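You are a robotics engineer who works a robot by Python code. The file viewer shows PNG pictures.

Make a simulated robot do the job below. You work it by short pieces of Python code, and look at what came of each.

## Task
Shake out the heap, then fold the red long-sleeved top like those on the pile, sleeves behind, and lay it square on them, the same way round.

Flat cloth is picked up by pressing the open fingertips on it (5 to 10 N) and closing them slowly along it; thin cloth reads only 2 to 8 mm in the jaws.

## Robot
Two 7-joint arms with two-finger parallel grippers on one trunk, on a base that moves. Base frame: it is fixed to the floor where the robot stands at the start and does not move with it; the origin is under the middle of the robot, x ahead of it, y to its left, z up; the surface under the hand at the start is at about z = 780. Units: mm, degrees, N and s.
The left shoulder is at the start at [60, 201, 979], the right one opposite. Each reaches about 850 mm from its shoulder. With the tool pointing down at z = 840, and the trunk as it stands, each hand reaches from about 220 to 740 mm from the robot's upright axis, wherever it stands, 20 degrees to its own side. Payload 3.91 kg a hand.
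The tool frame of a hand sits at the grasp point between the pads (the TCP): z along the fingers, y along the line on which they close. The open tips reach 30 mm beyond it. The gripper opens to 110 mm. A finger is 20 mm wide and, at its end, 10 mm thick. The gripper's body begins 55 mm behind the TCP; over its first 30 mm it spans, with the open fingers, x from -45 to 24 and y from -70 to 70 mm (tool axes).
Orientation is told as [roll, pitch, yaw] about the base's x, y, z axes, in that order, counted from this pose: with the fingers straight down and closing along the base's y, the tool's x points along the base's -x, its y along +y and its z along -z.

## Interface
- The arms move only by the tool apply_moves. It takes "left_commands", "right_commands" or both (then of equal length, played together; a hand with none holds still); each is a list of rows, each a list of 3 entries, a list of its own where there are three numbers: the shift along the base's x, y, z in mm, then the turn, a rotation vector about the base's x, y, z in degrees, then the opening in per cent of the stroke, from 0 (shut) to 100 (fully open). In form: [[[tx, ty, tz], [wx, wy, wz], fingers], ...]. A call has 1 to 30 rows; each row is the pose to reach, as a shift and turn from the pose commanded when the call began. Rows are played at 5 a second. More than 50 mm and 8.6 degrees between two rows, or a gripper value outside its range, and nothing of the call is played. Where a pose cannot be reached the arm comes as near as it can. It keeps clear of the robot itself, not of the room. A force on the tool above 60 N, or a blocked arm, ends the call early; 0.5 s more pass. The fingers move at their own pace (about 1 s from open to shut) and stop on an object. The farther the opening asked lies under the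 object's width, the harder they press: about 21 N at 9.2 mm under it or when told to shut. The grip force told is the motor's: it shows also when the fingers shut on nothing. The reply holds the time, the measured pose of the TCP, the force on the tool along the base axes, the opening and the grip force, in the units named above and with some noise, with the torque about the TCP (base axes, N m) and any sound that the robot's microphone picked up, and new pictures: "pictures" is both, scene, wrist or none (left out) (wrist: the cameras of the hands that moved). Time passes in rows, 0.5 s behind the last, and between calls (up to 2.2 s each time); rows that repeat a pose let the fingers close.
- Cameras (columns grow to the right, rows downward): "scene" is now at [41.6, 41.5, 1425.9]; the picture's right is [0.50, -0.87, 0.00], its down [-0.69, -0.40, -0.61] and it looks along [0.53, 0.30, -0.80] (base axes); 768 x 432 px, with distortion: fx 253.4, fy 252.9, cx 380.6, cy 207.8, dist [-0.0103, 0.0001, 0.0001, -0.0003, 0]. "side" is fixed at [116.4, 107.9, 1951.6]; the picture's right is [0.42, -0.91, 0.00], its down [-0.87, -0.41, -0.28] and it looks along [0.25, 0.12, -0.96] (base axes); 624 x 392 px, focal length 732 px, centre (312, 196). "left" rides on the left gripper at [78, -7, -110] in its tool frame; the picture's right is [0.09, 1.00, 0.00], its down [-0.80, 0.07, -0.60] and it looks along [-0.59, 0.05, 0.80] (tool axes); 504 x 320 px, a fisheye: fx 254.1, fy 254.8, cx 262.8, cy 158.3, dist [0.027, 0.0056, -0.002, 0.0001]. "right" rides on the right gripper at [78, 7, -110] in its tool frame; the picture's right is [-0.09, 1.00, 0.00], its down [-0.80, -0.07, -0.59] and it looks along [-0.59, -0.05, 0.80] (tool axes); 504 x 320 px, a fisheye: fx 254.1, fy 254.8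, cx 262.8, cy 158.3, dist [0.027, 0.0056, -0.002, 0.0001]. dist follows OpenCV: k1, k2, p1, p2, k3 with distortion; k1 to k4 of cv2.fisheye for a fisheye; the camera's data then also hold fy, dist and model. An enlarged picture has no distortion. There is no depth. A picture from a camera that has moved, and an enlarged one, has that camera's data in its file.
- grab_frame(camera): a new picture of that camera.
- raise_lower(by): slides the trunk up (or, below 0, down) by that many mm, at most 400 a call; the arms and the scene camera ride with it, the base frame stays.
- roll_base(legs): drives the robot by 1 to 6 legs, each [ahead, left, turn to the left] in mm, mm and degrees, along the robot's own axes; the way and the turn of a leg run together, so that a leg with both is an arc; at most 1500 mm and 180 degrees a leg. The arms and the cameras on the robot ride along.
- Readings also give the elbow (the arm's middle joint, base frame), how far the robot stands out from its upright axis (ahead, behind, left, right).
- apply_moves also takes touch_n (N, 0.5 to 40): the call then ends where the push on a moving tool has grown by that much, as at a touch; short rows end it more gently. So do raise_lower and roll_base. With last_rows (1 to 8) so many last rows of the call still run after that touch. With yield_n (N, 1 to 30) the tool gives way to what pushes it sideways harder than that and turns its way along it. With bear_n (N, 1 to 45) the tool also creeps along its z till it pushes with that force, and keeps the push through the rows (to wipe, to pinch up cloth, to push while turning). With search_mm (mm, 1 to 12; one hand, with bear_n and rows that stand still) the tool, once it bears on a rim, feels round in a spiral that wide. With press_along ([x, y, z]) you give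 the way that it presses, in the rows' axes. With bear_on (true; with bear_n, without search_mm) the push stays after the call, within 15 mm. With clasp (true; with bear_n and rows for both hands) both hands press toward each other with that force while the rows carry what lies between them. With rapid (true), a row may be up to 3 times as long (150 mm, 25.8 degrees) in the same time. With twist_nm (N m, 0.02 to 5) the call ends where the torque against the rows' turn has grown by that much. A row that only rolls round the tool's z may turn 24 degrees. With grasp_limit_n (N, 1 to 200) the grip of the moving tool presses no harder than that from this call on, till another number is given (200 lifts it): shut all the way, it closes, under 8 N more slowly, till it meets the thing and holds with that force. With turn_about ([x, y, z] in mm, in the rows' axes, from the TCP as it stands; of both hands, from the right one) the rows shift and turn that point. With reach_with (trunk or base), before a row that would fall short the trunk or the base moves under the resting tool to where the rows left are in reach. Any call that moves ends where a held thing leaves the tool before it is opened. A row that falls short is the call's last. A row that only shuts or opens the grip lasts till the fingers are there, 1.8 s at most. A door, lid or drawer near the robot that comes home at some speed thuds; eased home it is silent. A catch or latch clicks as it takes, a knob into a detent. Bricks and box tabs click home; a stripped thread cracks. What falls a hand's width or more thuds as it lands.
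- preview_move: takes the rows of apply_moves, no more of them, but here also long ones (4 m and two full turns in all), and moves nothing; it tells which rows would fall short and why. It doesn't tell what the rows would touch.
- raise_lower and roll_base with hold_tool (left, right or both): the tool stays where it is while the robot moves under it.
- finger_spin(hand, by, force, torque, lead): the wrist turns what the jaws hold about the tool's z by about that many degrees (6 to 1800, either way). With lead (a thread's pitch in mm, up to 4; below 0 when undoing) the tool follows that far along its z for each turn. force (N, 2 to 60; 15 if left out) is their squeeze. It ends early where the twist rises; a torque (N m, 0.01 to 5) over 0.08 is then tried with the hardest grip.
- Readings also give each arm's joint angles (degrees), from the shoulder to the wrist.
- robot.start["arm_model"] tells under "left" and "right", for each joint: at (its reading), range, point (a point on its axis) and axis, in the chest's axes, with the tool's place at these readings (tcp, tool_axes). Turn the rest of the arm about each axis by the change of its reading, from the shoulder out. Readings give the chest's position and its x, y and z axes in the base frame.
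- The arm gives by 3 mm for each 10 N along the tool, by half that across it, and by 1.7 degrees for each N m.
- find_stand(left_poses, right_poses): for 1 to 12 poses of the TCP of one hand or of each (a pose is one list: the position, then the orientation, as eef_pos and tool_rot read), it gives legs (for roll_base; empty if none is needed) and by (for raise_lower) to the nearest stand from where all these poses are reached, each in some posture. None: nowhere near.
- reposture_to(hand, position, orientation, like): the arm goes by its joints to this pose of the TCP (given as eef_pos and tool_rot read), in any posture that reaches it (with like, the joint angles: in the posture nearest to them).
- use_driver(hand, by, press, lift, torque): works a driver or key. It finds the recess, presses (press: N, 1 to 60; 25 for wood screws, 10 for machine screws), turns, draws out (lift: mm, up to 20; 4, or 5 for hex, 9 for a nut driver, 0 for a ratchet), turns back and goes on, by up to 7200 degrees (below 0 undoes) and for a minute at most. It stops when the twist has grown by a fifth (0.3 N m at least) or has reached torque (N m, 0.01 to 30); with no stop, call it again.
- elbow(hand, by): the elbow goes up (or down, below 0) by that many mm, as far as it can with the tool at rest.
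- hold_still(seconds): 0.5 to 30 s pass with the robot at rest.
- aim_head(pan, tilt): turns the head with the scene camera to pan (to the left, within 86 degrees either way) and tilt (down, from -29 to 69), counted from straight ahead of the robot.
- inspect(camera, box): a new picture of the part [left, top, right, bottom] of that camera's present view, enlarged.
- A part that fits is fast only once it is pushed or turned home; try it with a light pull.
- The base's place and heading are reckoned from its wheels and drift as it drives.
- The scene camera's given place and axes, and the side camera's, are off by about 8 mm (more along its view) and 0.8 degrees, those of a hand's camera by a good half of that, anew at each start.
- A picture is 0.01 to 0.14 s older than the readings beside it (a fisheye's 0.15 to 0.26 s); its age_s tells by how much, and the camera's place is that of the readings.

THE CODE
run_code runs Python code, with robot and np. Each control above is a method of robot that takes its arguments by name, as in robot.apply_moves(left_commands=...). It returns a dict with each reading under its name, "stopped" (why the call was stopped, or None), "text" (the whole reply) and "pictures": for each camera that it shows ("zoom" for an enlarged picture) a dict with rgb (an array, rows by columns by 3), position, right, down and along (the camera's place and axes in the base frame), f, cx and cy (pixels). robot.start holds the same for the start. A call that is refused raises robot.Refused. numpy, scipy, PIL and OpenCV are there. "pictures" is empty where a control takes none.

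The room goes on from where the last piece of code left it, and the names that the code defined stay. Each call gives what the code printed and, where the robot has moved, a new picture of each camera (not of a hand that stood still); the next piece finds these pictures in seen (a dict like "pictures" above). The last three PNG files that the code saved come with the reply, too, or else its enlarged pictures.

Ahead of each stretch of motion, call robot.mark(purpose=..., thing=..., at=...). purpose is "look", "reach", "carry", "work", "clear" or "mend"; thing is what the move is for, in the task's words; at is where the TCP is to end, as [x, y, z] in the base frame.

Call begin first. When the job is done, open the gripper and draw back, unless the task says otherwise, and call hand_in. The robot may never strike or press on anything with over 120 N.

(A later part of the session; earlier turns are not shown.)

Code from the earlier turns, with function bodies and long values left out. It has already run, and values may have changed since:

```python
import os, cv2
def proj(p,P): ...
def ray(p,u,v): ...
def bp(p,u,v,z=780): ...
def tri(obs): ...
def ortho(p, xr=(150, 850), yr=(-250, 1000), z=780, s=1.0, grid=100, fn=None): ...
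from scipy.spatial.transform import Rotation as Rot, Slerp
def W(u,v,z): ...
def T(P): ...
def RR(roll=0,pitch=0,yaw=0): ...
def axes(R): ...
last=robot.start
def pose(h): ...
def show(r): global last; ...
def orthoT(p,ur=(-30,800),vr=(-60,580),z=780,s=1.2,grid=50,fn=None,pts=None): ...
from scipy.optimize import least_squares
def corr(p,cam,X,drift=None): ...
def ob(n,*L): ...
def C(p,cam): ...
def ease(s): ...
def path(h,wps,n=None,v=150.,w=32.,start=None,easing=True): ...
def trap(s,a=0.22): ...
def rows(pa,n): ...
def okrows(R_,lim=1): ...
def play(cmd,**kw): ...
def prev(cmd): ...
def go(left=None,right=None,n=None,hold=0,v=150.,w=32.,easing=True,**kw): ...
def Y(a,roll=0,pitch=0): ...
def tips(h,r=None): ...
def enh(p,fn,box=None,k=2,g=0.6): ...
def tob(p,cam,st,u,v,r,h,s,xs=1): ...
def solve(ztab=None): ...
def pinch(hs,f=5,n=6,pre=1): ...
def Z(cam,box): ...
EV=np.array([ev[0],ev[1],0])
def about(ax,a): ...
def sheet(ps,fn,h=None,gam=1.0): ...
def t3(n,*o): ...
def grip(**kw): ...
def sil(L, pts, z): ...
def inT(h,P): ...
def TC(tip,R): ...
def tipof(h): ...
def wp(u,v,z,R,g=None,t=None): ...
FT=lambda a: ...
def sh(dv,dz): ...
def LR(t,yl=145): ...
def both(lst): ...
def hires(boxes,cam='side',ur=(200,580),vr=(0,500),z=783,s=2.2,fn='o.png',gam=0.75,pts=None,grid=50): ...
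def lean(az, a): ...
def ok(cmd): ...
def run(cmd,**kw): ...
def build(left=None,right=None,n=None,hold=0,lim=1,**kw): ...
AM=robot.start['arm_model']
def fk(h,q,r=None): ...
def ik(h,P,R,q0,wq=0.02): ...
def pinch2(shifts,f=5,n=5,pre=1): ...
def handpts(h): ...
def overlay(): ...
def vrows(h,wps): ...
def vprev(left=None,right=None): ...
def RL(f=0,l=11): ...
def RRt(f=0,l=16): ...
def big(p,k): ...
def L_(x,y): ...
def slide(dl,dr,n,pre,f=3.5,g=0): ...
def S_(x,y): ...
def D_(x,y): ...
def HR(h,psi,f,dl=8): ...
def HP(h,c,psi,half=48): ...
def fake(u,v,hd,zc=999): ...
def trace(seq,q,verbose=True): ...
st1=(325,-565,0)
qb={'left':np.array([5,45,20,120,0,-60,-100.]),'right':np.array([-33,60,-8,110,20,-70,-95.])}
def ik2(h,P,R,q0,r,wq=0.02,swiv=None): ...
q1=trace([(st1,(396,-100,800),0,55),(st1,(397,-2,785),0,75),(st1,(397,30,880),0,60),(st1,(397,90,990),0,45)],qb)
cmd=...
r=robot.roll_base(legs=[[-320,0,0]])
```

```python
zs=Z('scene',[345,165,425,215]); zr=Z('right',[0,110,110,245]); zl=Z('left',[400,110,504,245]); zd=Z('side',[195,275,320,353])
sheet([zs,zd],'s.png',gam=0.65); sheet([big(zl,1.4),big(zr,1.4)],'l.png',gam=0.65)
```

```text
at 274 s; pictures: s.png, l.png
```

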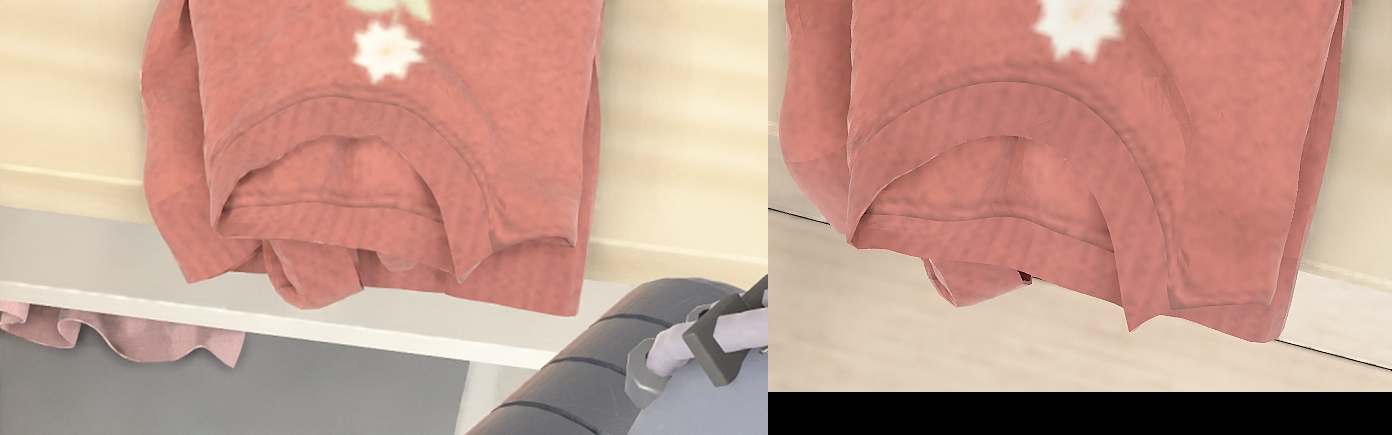

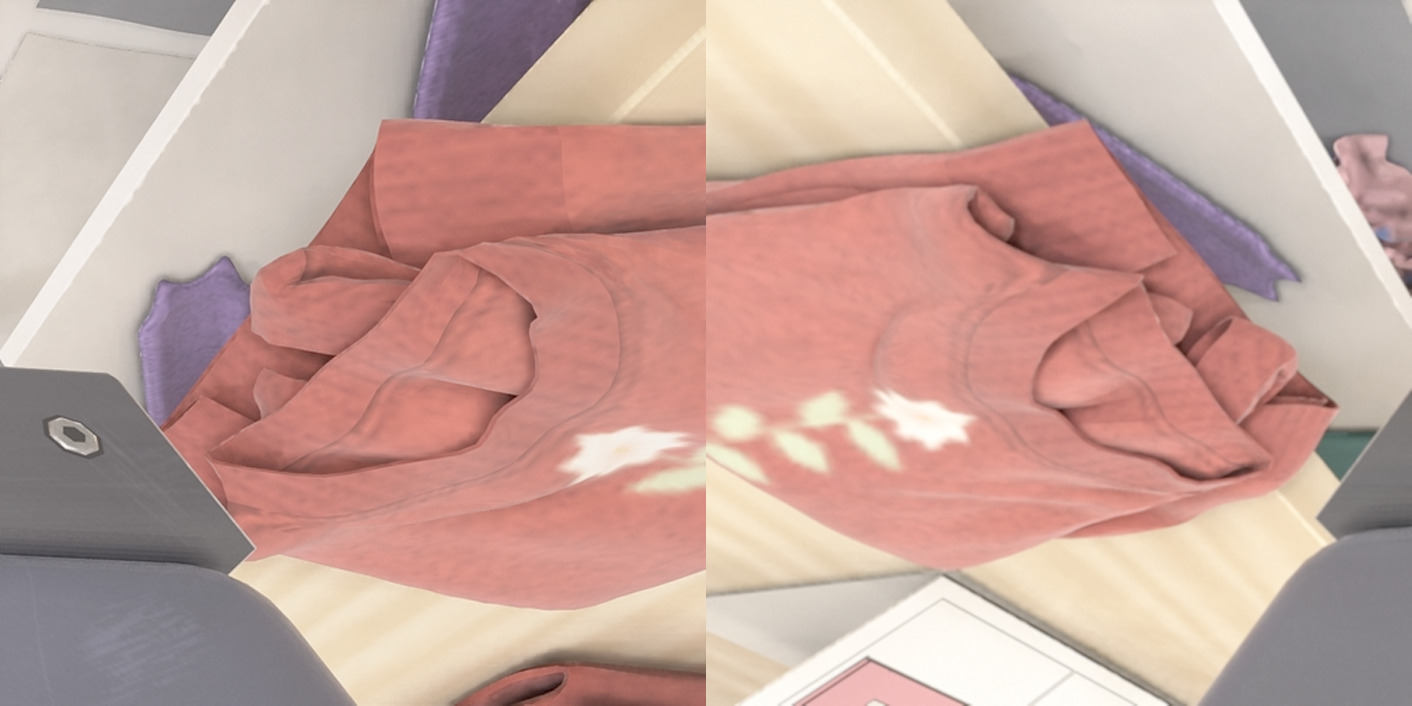

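```python
cl_=C(zl,'left'); cr_=C(zr,'right'); cs_=C(zs,'scene'); cd_=C(zd,'side')
L_=lambda x,y:(cl_,x/1.4,y/1.4); R_=lambda x,y:(cr_,(x-706)/1.4,y/1.4); S_=lambda x,y:(cs_,x,y); D_=lambda x,y:(cd_,x-768,y)
for n,l,rr,s,d in [('collar R',(213,461),(1141,275),(460,281),(1130,332)),('hem L',(381,121),(1338,405),(190,282),None),('flap R',(200,397),(1174,257),(446,292),None),('collar L',(442,253),(1270,468),(218,237),(853,246)),('hem R',None,(1086,121),(577,315),(1274,342)),('flap L',(386,258),None,(258,243),None)]:
    if l and rr: t3(n+' LR',L_(*l),R_(*rr))
    if l and s: t3(n+' LS',L_(*l),S_(*s))
    if rr and s: t3(n+' RS',R_(*rr),S_(*s))
    if d and s: t3(n+' DS',D_(*d),S_(*s))
print('edge top L',T(bp(*L_(620,117),779.5)),T(bp(*L_(700,33),779.5)),'R',T(bp(*R_(950,140),779.5)),T(bp(*R_(830,8),779.5)),'S',T(bp(*S_(10,170),779.5)),T(bp(*S_(750,259),779.5)))
def atv(o,v):
    p=o[0]; d=ray(*o); t=(v-T(p['position'])[1])/(d@EV); return T(p['position']+t*d)
print('edge bottom',atv(L_(490,118),2),atv(R_(1010,78),2),atv(S_(10,206),2))
```

```text
collar R LR [353.6 -35.1 789.2] [0.2 0.2]
collar R LS [353.2 -34.2 788.9] [0.1 0.1]
collar R RS [353.5 -34.6 789.1] [0.4 0.4]
collar R DS [354.3 -33.2 788. ] [1.1 1.1]
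hem L LR [459.7 -21.1 748.6] [1.3 1.3]
hem L LS [458.9 -18.1 745.2] [0.7 0.7]
hem L RS [458.3 -21.8 751. ] [0.1 0.1]
flap R LR [360.2 -26.1 767.4] [1.9 1.9]
flap R LS [358.2 -22.7 763.9] [1.4 1.4]
flap R RS [358.8 -26.7 770.8] [0.5 0.5]
collar L LR [444.3 -33.2 796.2] [1.9 1.9]
collar L LS [443.5 -31.  792.9] [0.6 0.6]
collar L RS [442.6 -34.7 799.1] [0.4 0.4]
collar L DS [445.5 -28.5 790.5] [1.2 1.2]
hem R RS [309.  -23.9 762.8] [0.4 0.4]
hem R DS [310.2 -23.5 763. ] [1.5 1.5]
flap L LS [430.4 -20.  776.4] [1.7 1.7]
edge top L [480.7  -1.  779.5] [503.4  -2.2 779.5] R [306.2   1.4 779.5] [2.660e+02 6.000e-01 7.795e+02] S [531.4   0.  779.5] [ 2.472e+02 -1.000e-01  7.795e+02]
edge bottom [466.5   2.  753.1] [296.8   2.  753.1] [534.9   2.  754.5]
at 274 s; pictures: none, as the robot has not moved
```

```python
def eul(R):
    e=R.as_euler('xyz',degrees=True); assert (RR(*e)*R.inv()).magnitude()<1e-6; return [float(x) for x in e]
tg={}
for h,u_ in (('left',455),('right',333)):
    R_h=HR(h,0,80); P_h=TC(W(u_,-80,780),R_h)
    qq,e=ik2(h,P_h,R_h,qb[h],last); tg[h]=(P_h,R_h,qq); print(h,np.round(qq),e,eul(R_h))
    # joint-space path check
    q0=np.array(last[h+'_joint angles'])
    for s in np.linspace(0,1,6):
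        p_,a_,pts=fk(h,q0+(qq-q0)*s); print('  ',T(p_+30*a_[:,2]),T(pts[5]),T(pts[3]))
```

```text
left [  12.   71.    4.  131.  -15.  -98. -118.] 0.019142790207062065 [80.09538287679155, -1.3848108275081827, -86.78000037086014]
   [ 476.8 -291.2  835.7] [ 476.7 -291.9 1070.7] [ 635.1 -423.  1305.4]
   [ 395.2 -245.3  807. ] [ 480.4 -273.5 1024.1] [ 634.2 -361.4 1281. ]
   [ 349.1 -187.1  797.4] [ 483.8 -265.5  973.4] [ 633.2 -306.  1244.3]
   [ 349.3 -127.7  792.1] [ 486.4 -268.7  920.8] [ 631.6 -259.1 1196.8]
   [390.6 -86.7 784.8] [ 487.9 -283.3  869. ] [ 628.8 -222.7 1140.7]
   [455. -80. 780.] [ 487.8 -309.1  820.6] [ 624.2 -198.1 1078.3]
right [-41.  80. -11. 120.  31. -90. -89.] 0.009051242466782374 [-80.09538287679155, -1.3848108275081827, 108.98000037086014]
   [ 298.7 -295.5  835.5] [ 298.4 -296.3 1070.5] [ 149.  -408.  1320.7]
   [ 369.5 -252.3  799.6] [ 310.  -286.1 1024.4] [ 191.7 -372.3 1300. ]
   [ 409.3 -195.7  776.9] [ 315.8 -281.3  974.8] [ 229.4 -337.7 1269.2]
   [ 411.7 -137.5  765.4] [ 316.  -283.1  923.1] [ 261.2 -306.  1229.4]
   [381.2 -94.2 765.9] [ 310.6 -292.2  871.1] [ 286.6 -278.8 1181.9]
   [333. -80. 780.] [ 300.2 -309.1  820.5] [ 305.2 -257.8 1128.2]
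at 274 s; pictures: none, as the robot has not moved
```

```python
robot.mark(purpose='reach',thing='folded red top: overhanging neck end',at=list(TC(W(441,-3,785),HR('left',0,80))))
for h,u_ in (('left',484),('right',305)):
    R_h=HR(h,0,78); P_h=TC(W(u_,-85,783),R_h)
    qq,e=ik2(h,P_h,R_h,qb[h],last)
    r=robot.reposture_to(hand=h,position=[float(x) for x in P_h],orientation=eul(R_h),like=[float(x) for x in qq]); show(r)
    print(r['text'][-300:])
print(T(tipof('left')),T(tipof('right')))
```

```text
t 277.3 stopped None
left [ 79.2 325.7 788.7] T [ 488.8 -113.8  788.7] rot [78.1, -1.8, -86.9] w 84.9 g 0.0 F [-0.3, -1.7, 0.7] q [15.0, 66.5, 0.0, 133.3, -18.5, -94.7, -115.0] elb [-47.0, 459.0, 1098.0]
right [-62.6 105.  865.2] T [ 299.5 -295.5  865.2] rot [-0.2, 0.0, 103.2] w 84.9 g 0.0 F [0.5, -0.6, 0.2] q [-54.4, 30.3, -14.1, 127.9, -13.5, 36.6, -38.6] elb [-146.0, -65.0, 1321.0]
base [-333.7, 70.7, 11.5] chest [-334.1, 72.7, 998.9]
-65.0, 1321.0]
trunk travel left (down, up): [-443.0, 147.0]
robot x, y, heading: [-333.7, 70.7, 11.5]
stands out: [500.0, 290.0, 390.0, 300.0]
chest position: [-334.1, 72.7, 998.9]
chest axes: [[0.9802, 0.1979, -0.0016], [-0.1979, 0.9802, -0.0006], [0.0015, 0.0009, 1.0]]
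head pan, tilt: [8.1, 55.0]
t 280.8 stopped None
left [ 79.2 325.6 789. ] T [ 488.7 -113.9  789. ] rot [78.1, -1.9, -86.9] w 84.9 g 0.1 F [-0.1, -1.6, 0.9] q [14.9, 66.5, 0.0, 133.4, -18.5, -94.8, -114.9] elb [-47.0, 459.0, 1098.0]
right [114.6 141.4 789.4] T [ 301.1 -114.6  789.4] rot [-77.9, -1.6, 109.2] w 84.9 g 0.1 F [-0.5, 0.2, 0.1] q [-38.7, 77.6, -12.6, 125.7, 27.3, -89.9, -86.8] elb [-18.0, 103.0, 1138.0]
base [-333.7, 70.7, 11.5] chest [-333.9, 73.0, 998.9]
103.0, 1138.0]
trunk travel left (down, up): [-443.0, 147.0]
robot x, y, heading: [-333.7, 70.7, 11.5]
stands out: [500.0, 290.0, 390.0, 300.0]
chest position: [-333.9, 73.0, 998.9]
chest axes: [[0.9802, 0.1979, -0.0019], [-0.1979, 0.9802, -0.0008], [0.0017, 0.0012, 1.0]]
head pan, tilt: [8.1, 55.0]
[484.4 -84.8 782.8] [305.4 -85.6 783.1]
at 281 s; pictures: scene, right, left, side
```

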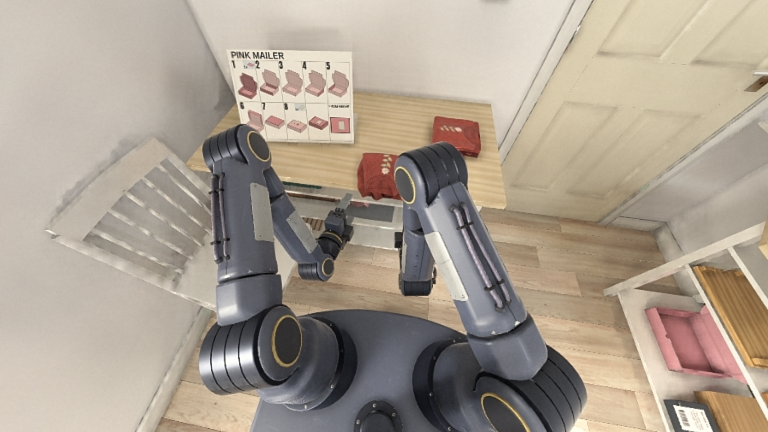

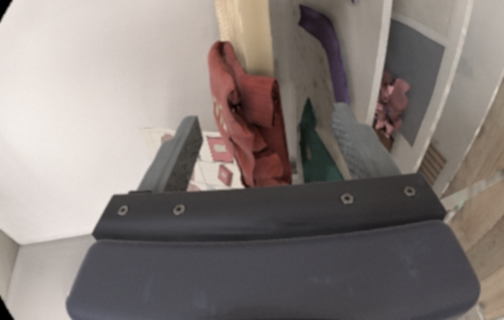

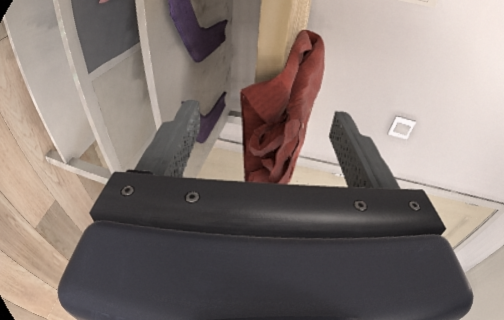

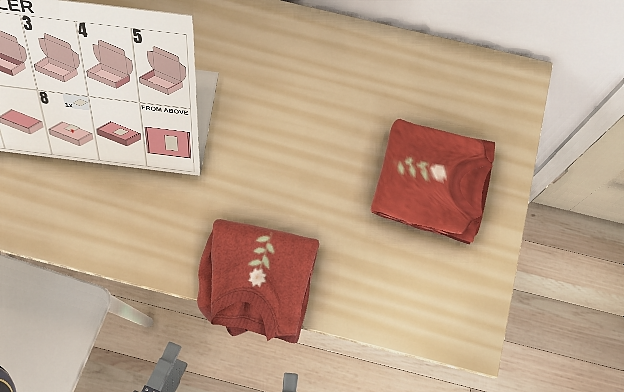

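```python
zl=Z('left',[200,20,370,190]); zr=Z('right',[170,25,340,195])
def rot90(p,k): return dict(rgb=np.ascontiguousarray(np.rot90(p['rgb'],k)))
cl_=C(zl,'left'); cr_=C(zr,'right')
ims=[]
for p,c_,k in ((zl,cl_,1),(zr,cr_,3)):
    im=p['rgb'].copy()
    for u_ in range(290,520,10):
        for z_,col in ((779.5,(0,255,0)),(753,(0,0,255))):
            x,y=proj(c_,W(u_,0.5,z_)); cv2.circle(im,(int(x),int(y)),1,col,-1)
    ims.append(big(dict(rgb=im),1.5))
sheet(ims,'l.png',gam=0.65)
```

```text
at 281 s; pictures: l.png
```

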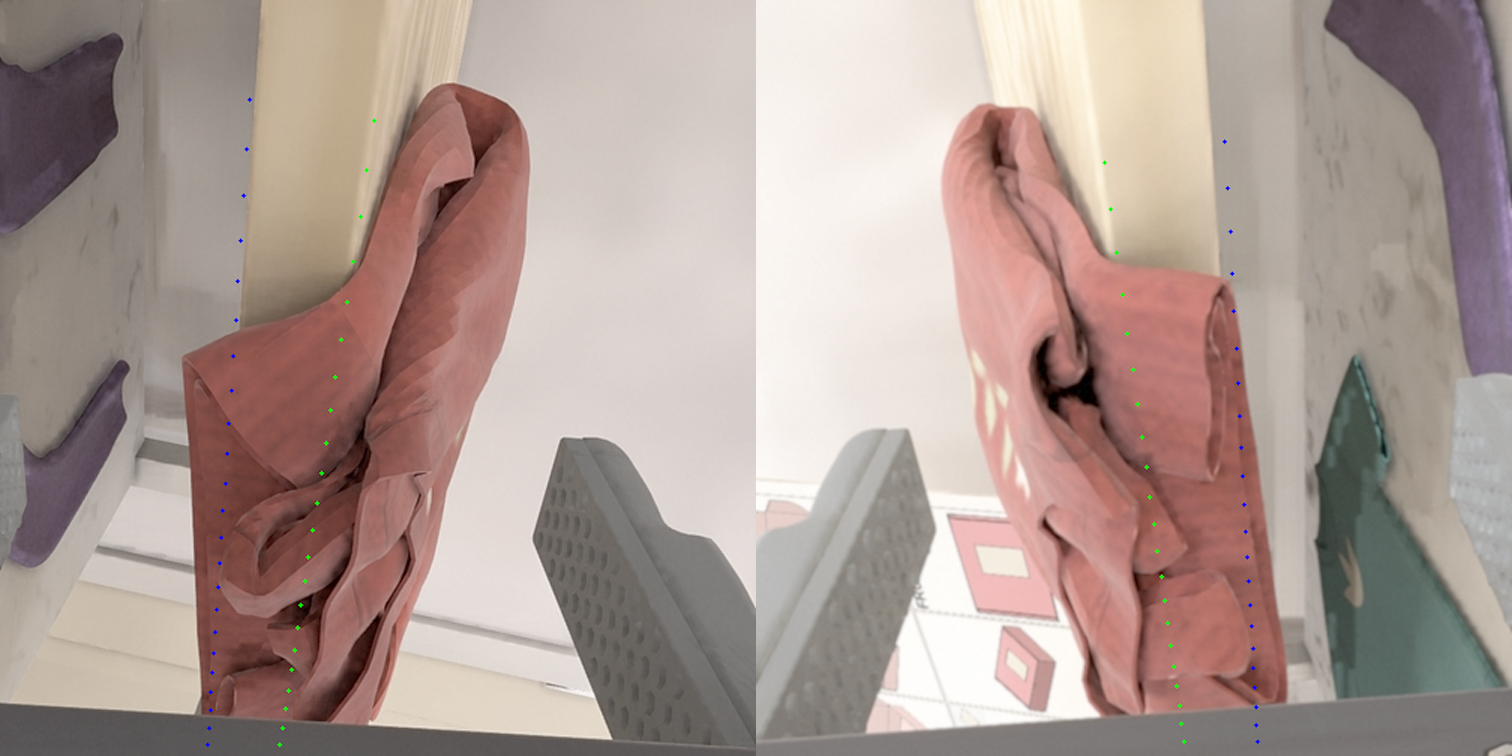

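```python
def plane_hit(c_,p1,p2,o):
    n=np.cross(ray(c_,*p1),ray(c_,*p2)); d=ray(*o); p=o[0]['position']
    return T(p+d*((c_['position']-p)@n)/(d@n))
for s in [(190,282),(232,270),(262,272),(370,284),(440,293),(500,304),(577,315)]:
    print(s,plane_hit(cl_,(190/1.5,450/1.5),(201/1.5,690/1.5),(cs_,*s)),plane_hit(cr_,((1236-756)/1.5,320/1.5),((1286-756)/1.5,690/1.5),(cs_,*s)))
t3('hem L',(cl_,184/1.5,357/1.5),(cs_,190,282)); t3('hem R',(cr_,(1226-756)/1.5,282/1.5),(cs_,577,315))
print(T(cl_['position']),T(cr_['position']))
```

```text
(190, 282) [459.3 -17.6 745.5] [459.  -18.8 747.2]
(232, 270) [444.5  -7.7 743.4] [443.9 -10.1 746.5]
(262, 272) [432.5  -7.5 744.1] [432.   -9.9 747.4]
(370, 284) [389.4  -9.6 747.8] [389.1 -12.  751. ]
(440, 293) [361.7 -11.8 750.4] [361.6 -14.1 753.5]
(500, 304) [338.1 -15.7 753.2] [338.1 -17.7 756. ]
(577, 315) [308.5 -18.6 756.2] [308.6 -20.5 758.8]
hem L [458.9 -18.2 745.7] [0.5 0.5]
hem R [309.2 -22.4 760.5] [0.8 0.8]
[ 578.4 -216.7  801.2] [ 210.7 -213.9  805.6]
at 281 s; pictures: none, as the robot has not moved
```

```python
robot.mark(purpose='reach',thing='folded red top: lower fingers under the hem',at=list(TC(W(441,-3,786),HR('left',0,88))))
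l90=HR('left',0,90); r90=HR('right',0,90)
cmd=build(left=[wp(452,-55,778,HR('left',0,85),80),wp(441,-20,778,l90,80),wp(441,11,779,l90,80)],
          right=[wp(334,-58,781,HR('right',0,85),80),wp(346,-25,783,r90,80),wp(346,2,784,r90,80)],v=90)
r=run(cmd,touch_n=None) if False else run(cmd)
print(T(tipof('left')),T(tipof('right')))
zl=Z('left',[140,20,380,200]); zr=Z('right',[150,20,390,200]); sheet([big(zl,1.4),big(zr,1.4)],'l.png',gam=0.65)
```

```text
t 282.7 stopped None
left [181.3 301.1 778.9] T [445.  -18.4 778.9] rot [90.1, 0.2, -86.6] w 79.0 g 0.0 F [-0.2, -1.9, 0.9] q [9.9, 75.3, 4.4, 111.9, -16.1, -93.1, -116.2] elb [-17.0, 425.0, 1060.0]
right [192.  198.4 783.3] T [342.1 -27.7 783.3] rot [-90.4, -0.1, 108.6] w 79.0 g 0.0 F [-0.4, 0.1, 0.7] q [-38.3, 85.6, -16.5, 103.8, 28.1, -88.1, -90.9] elb [-15.0, 122.0, 1095.0]
base [-333.7, 70.7, 11.5] chest [-333.4, 73.0, 998.5]
["left joints allow a turn about the tool's z of: [90.0, -360.0]", "right joints allow a turn about the tool's z of: [350.0, -110.0]"]
[440.9  11.4 779. ] [346.    2.1 783.5]
at 283 s; pictures: scene, right, left, side, l.png
```

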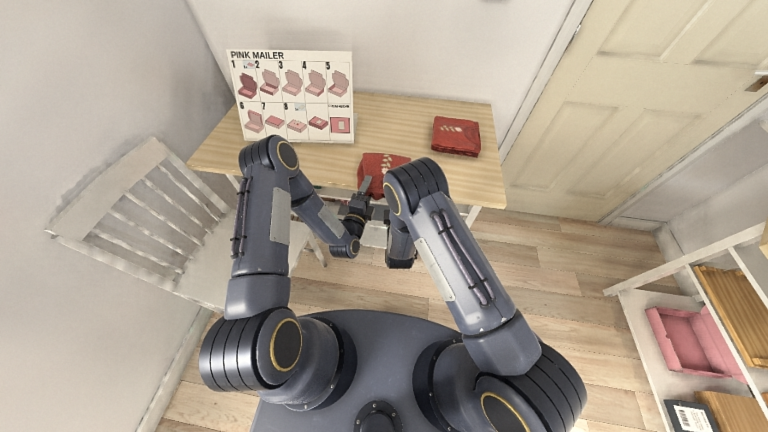

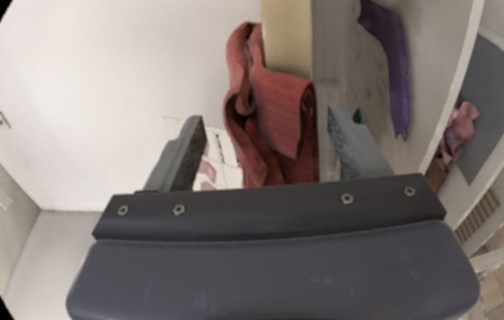

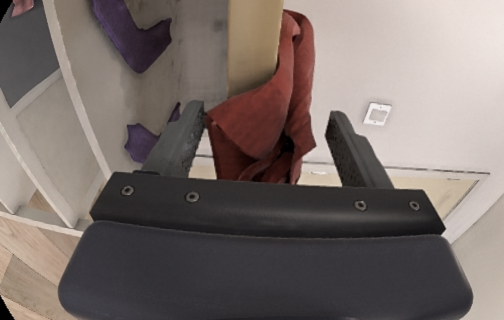

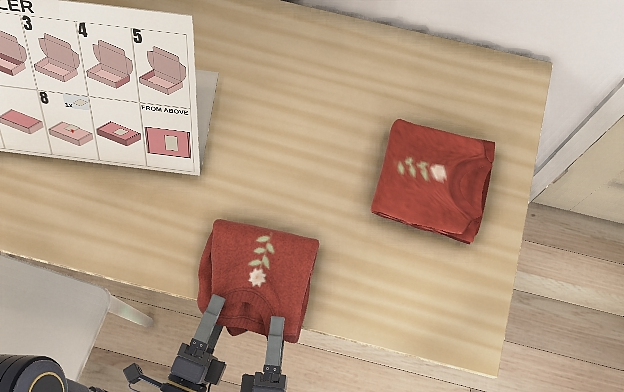

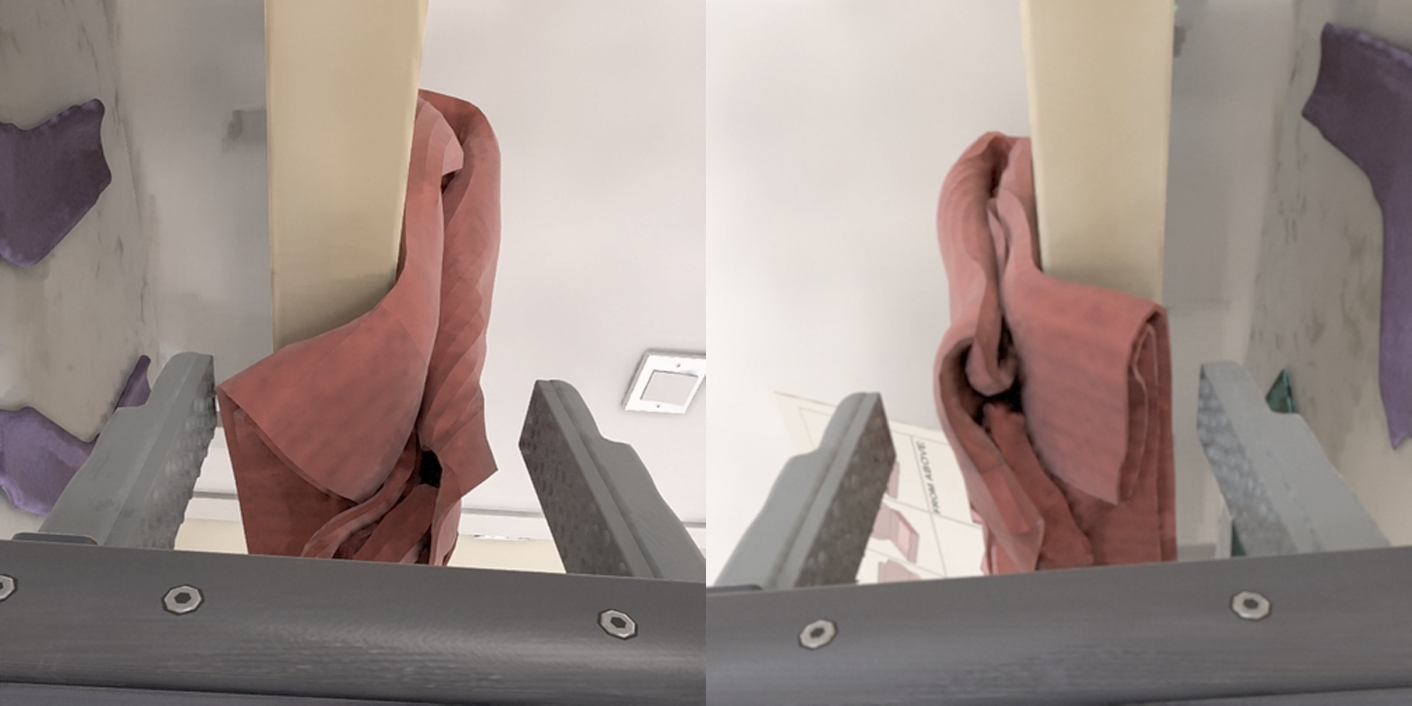

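```python
robot.mark(purpose='work',thing='folded red top: lift the hem on the lower fingers',at=list(TC(W(441,-18,808),l90)))
cmd=build(left=[wp(441,9,786,l90,80,1),wp(441,-3,790.5,l90,80,1),wp(441,-12,797,l90,80,1),wp(441,-18,808,l90,80,1)],
          right=[wp(346,1,790,r90,80,1),wp(346,-4,794,r90,80,1),wp(346,-11,800,r90,80,1),wp(346,-15,808,r90,80,1)],n=8,easing=False)
r=run(cmd)
print(T(tipof('left')),T(tipof('right')))
zl=Z('left',[140,20,380,200]); zr=Z('right',[150,20,390,200]); sheet([big(zl,1.4),big(zr,1.4)],'l.png',gam=0.65)
```

```text
t 285.3 stopped None
left [152.  295.8 808. ] T [445.4 -48.2 808. ] rot [90.0, 0.1, -87.1] w 79.0 g 0.1 F [-0.3, -1.9, 0.5] q [9.2, 70.9, 4.7, 120.5, -15.4, -96.9, -117.3] elb [-24.0, 427.0, 1085.0]
right [175.8 194.6 808.7] T [341.5 -44.3 808.7] rot [-89.8, -0.1, 109.1] w 79.0 g 0.1 F [-0.5, 0.0, 0.7] q [-39.9, 80.9, -15.5, 109.7, 28.2, -88.9, -91.5] elb [-22.0, 116.0, 1122.0]
base [-333.7, 70.7, 11.5] chest [-333.6, 73.0, 998.4]
["left joints allow a turn about the tool's z of: [90.0, -360.0]", "right joints allow a turn about the tool's z of: [350.0, -110.0]"]
[441.1 -18.5 808. ] [345.7 -14.6 808.6]
at 285 s; pictures: scene, right, left, side, l.png
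```

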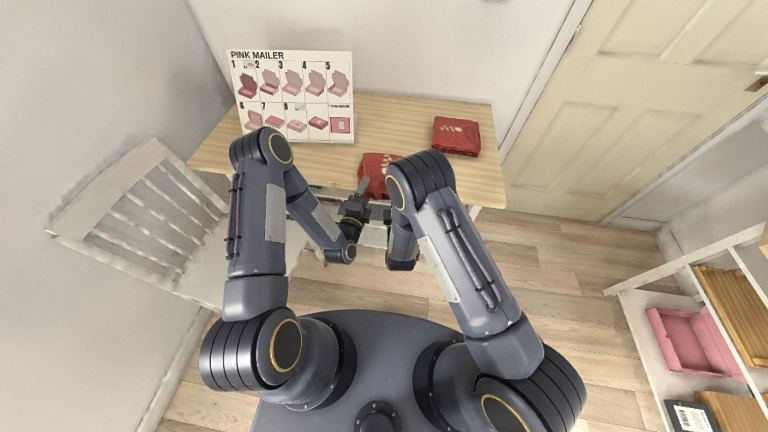

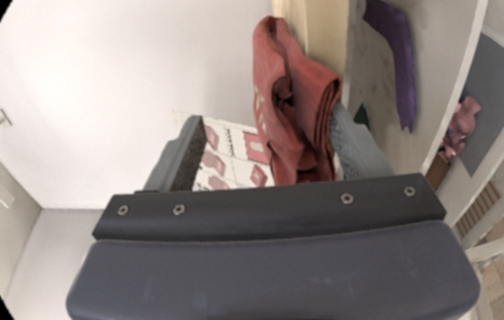

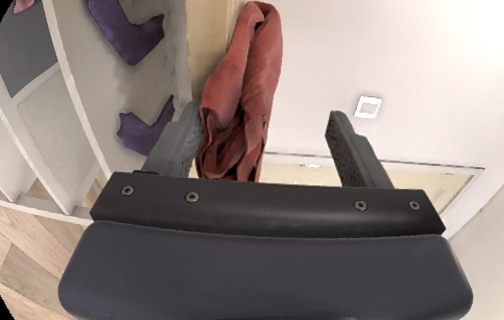

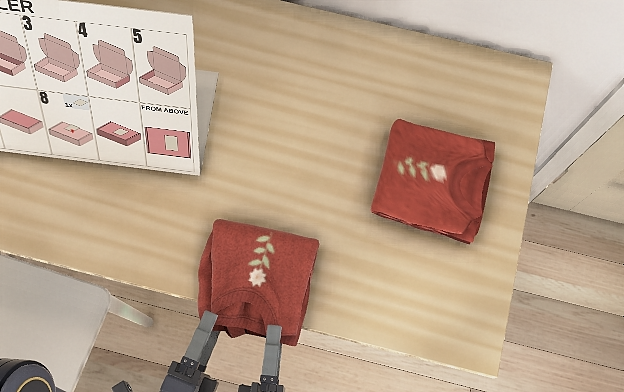

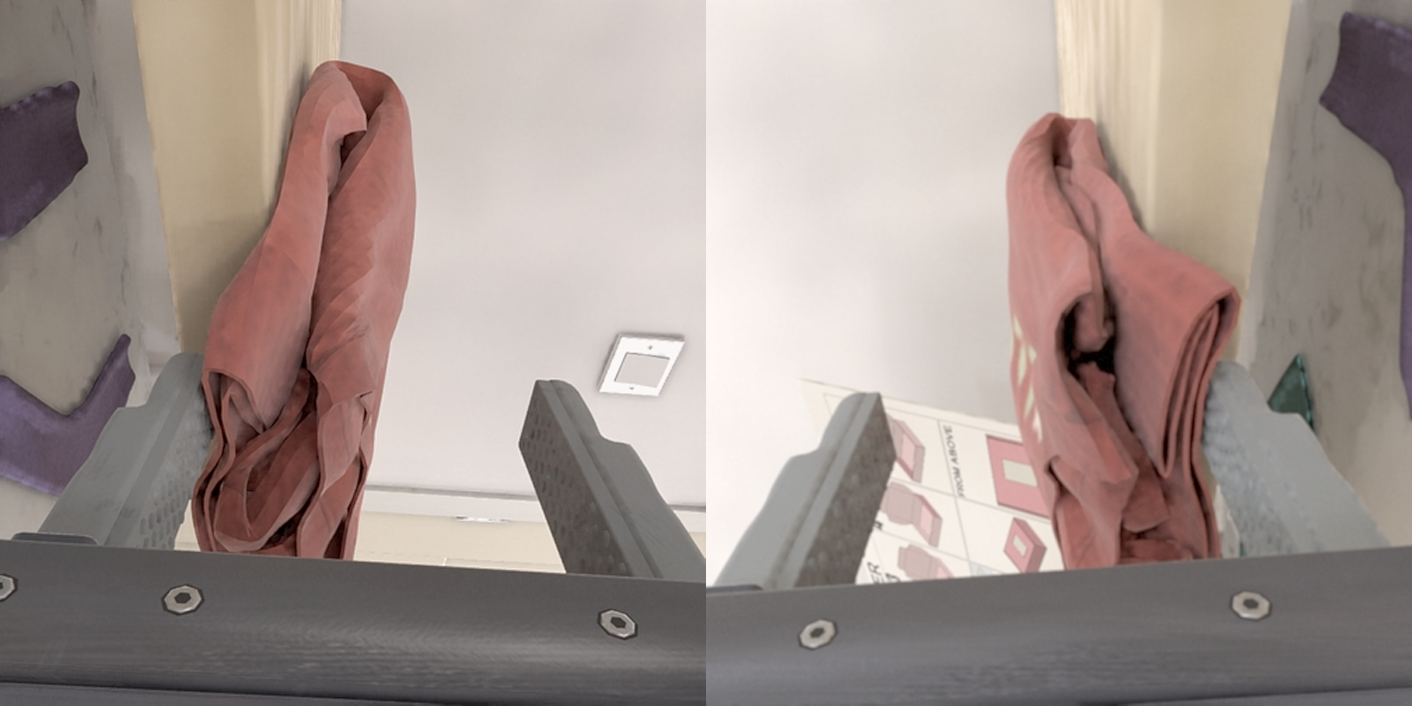

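```python
cmd=build(left=[wp(441,-16,815,l90,80,1),wp(441,-10,819,l90,80,1),wp(441,-3.5,820,l90,80,1)],
          right=[wp(346,-14,815,r90,80,1),wp(346,-9,819,r90,80,1),wp(346,-3.5,820,r90,80,1)],n=5,easing=False)
r=run(cmd)
print(T(tipof('left')),T(tipof('right')))
zl=Z('left',[140,0,380,200]); zr=Z('right',[150,0,390,200]); sheet([big(zl,1.4),big(zr,1.4)],'l.png',gam=0.65)
sheet([Z('side',[180,205,360,355])],'s.png',gam=0.7)
```

```text
t 286.7 stopped None
left [167.2 298.2 820.4] T [444.8 -32.8 820.4] rot [89.9, 0.0, -86.6] w 79.0 g 0.2 F [-0.8, -1.9, 0.5] q [8.4, 68.4, 5.7, 119.3, -13.5, -93.5, -116.9] elb [-29.0, 427.0, 1100.0]
right [186.5 196.5 820. ] T [341.3 -33.4 820. ] rot [-89.8, -0.1, 109.2] w 79.0 g 0.0 F [-0.4, 0.1, 0.5] q [-39.9, 78.9, -16.2, 109.3, 27.4, -86.5, -92.1] elb [-23.0, 111.0, 1133.0]
base [-333.7, 70.7, 11.5] chest [-333.5, 73.0, 998.4]
["left joints allow a turn about the tool's z of: [90.0, -360.0]", "right joints allow a turn about the tool's z of: [350.0, -110.0]"]
[440.8  -3.  820.3] [345.5  -3.7 819.9]
at 287 s; pictures: scene, right, left, side, l.png, s.png
```

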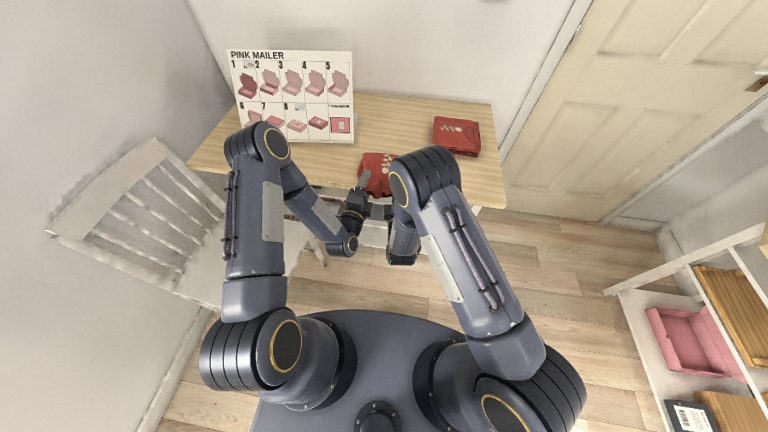

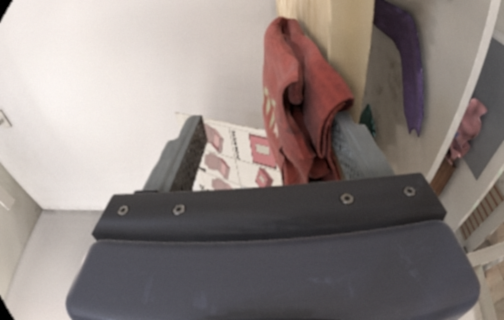

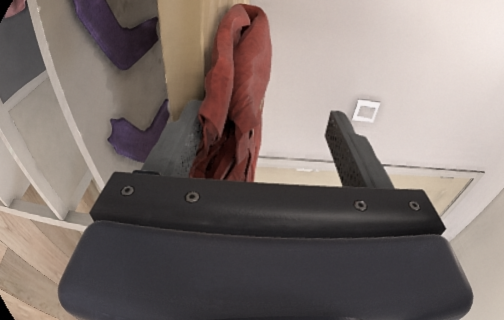

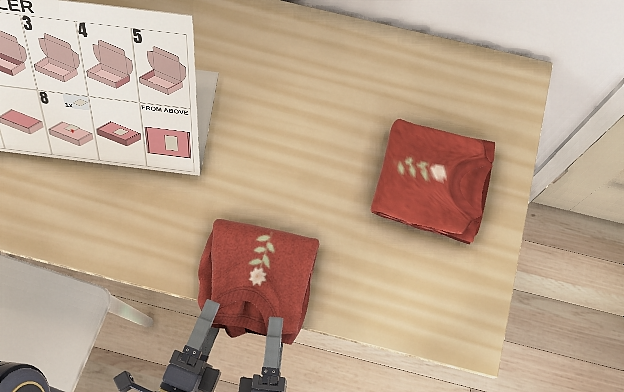

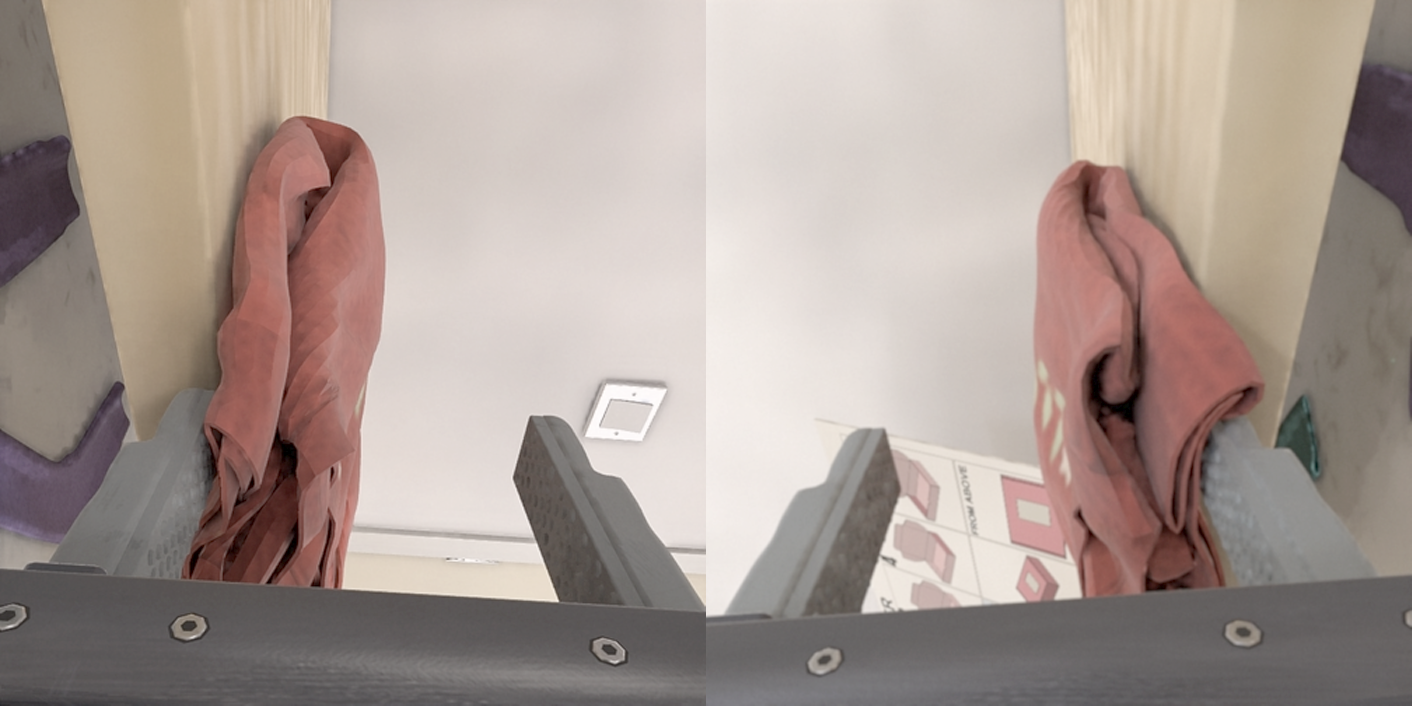

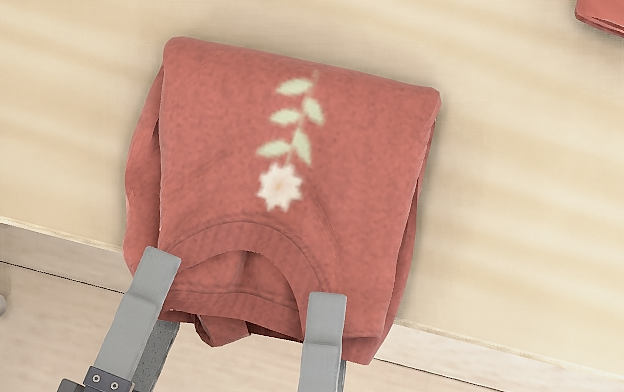

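```python
robot.mark(purpose='reach',thing='folded red top: clamp the neck end',at=list(TC(W(441,-3.5,786),l90)))
n=7
gs=[max(0,80*(1-(i+1.6)/6.)) for i in range(n)]
zs_=[-34*min(1,(i+0.6)/6.) for i in range(n)]
rw=[[[0,0,round(z,1)],[0,0,0],round(g/1.1,1)] for z,g in zip(zs_,gs)]
print(rw)
r=run({'left_commands':rw,'right_commands':rw})
print(T(tipof('left')),T(tipof('right')))
zl=Z('left',[140,0,380,200]); zr=Z('right',[150,0,390,200]); sheet([big(zl,1.4),big(zr,1.4)],'l.png',gam=0.65)
sheet([Z('side',[180,205,360,355])],'s.png',gam=0.7)
```

```text
[[[0, 0, -3.4], [0, 0, 0], 53.3], [[0, 0, -9.1], [0, 0, 0], 41.2], [[0, 0, -14.7], [0, 0, 0], 29.1], [[0, 0, -20.4], [0, 0, 0], 17.0], [[0, 0, -26.1], [0, 0, 0], 4.8], [[0, 0, -31.7], [0, 0, 0], 0.0], [[0, 0, -34], [0, 0, 0], 0.0]]
t 288.4 stopped None
left [166.6 297.7 786.1] T [444.5 -33.5 786.1] rot [89.7, -0.2, -86.6] w 6.6 g 16.0 F [-0.6, -1.8, 0.9] q [9.9, 74.3, 4.7, 115.5, -15.8, -95.2, -116.8] elb [-19.0, 427.0, 1065.0]
right [186.9 196.3 786.6] T [341.  -33.1 786.6] rot [-89.8, 0.0, 109.1] w 7.5 g 6.7 F [-0.6, -0.1, 0.8] q [-38.5, 84.6, -16.3, 105.6, 27.5, -88.3, -90.9] elb [-15.0, 120.0, 1099.9]
base [-333.7, 70.7, 11.5] chest [-333.6, 73.0, 998.0]
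["left joints allow a turn about the tool's z of: [90.0, -360.0]", "right joints allow a turn about the tool's z of: [350.0, -110.0]"]
[440.4  -3.7 785.9] [345.2  -3.4 786.5]
at 288 s; pictures: scene, right, left, side, l.png, s.png
```

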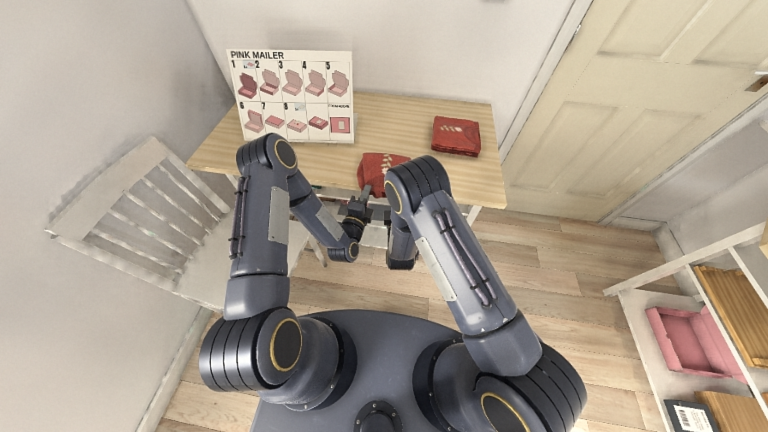

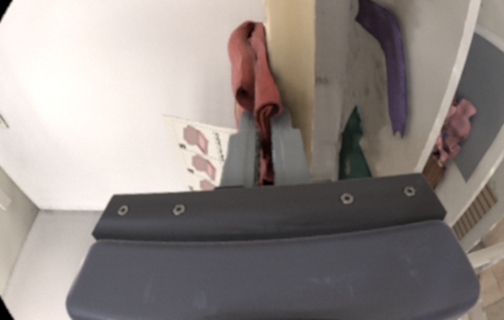

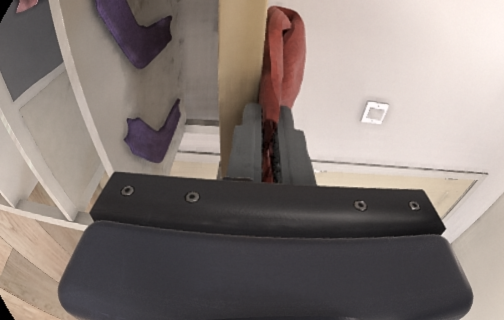

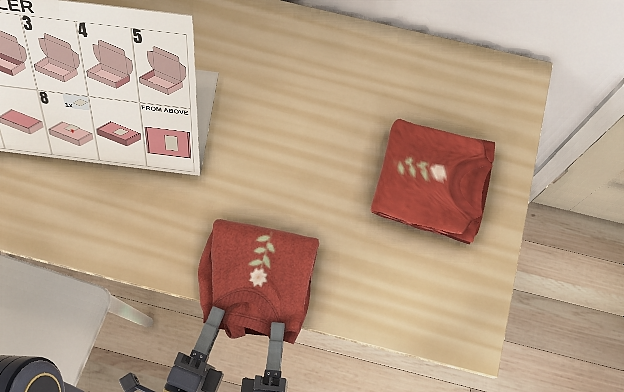

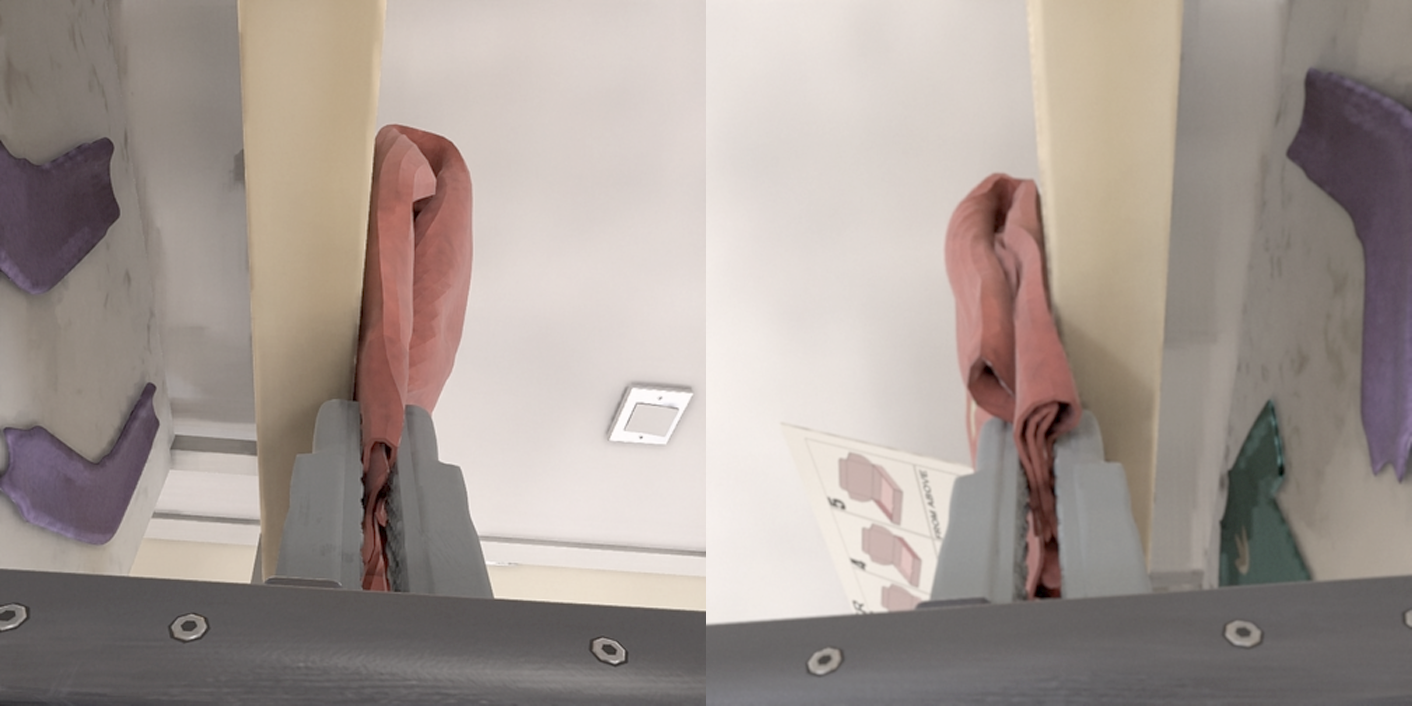

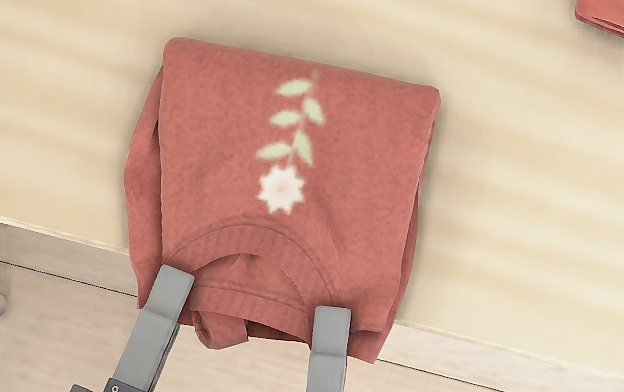

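```python
import linecache
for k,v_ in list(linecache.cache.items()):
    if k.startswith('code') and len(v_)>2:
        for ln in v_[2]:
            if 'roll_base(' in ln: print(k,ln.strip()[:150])
zd0=Z('side',[180,205,340,355])
hires([zd0],ur=(280,510),vr=(-60,170),z=795,s=3.2,fn='o.png',grid=20,pts=[(440.4,-3.7),(345.2,-3.4)])
def both(c,psi,f,g=0,t=None,half=47.6):
    return [wp(*HP(h,c,psi,half),HR(h,psi,f),g,t) for h in ('left','right')]
def duo(seq,**kw):
    ws=[both(*s) for s in seq]
    return build(left=[w_[0] for w_ in ws],right=[w_[1] for w_ in ws],**kw)
cmd=duo([((392.8,-5,812),0,80),((392.8,10,860),0,64),((392.8,42,915),0,52),((392.8,68,985),0,45)],v=110,w=25)
prev(cmd)
```

```text
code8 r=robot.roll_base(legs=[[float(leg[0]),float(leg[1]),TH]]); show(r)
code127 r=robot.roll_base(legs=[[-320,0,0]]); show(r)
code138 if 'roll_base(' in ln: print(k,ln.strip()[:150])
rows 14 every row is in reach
at 288 s; pictures: scene, side, o.png
```

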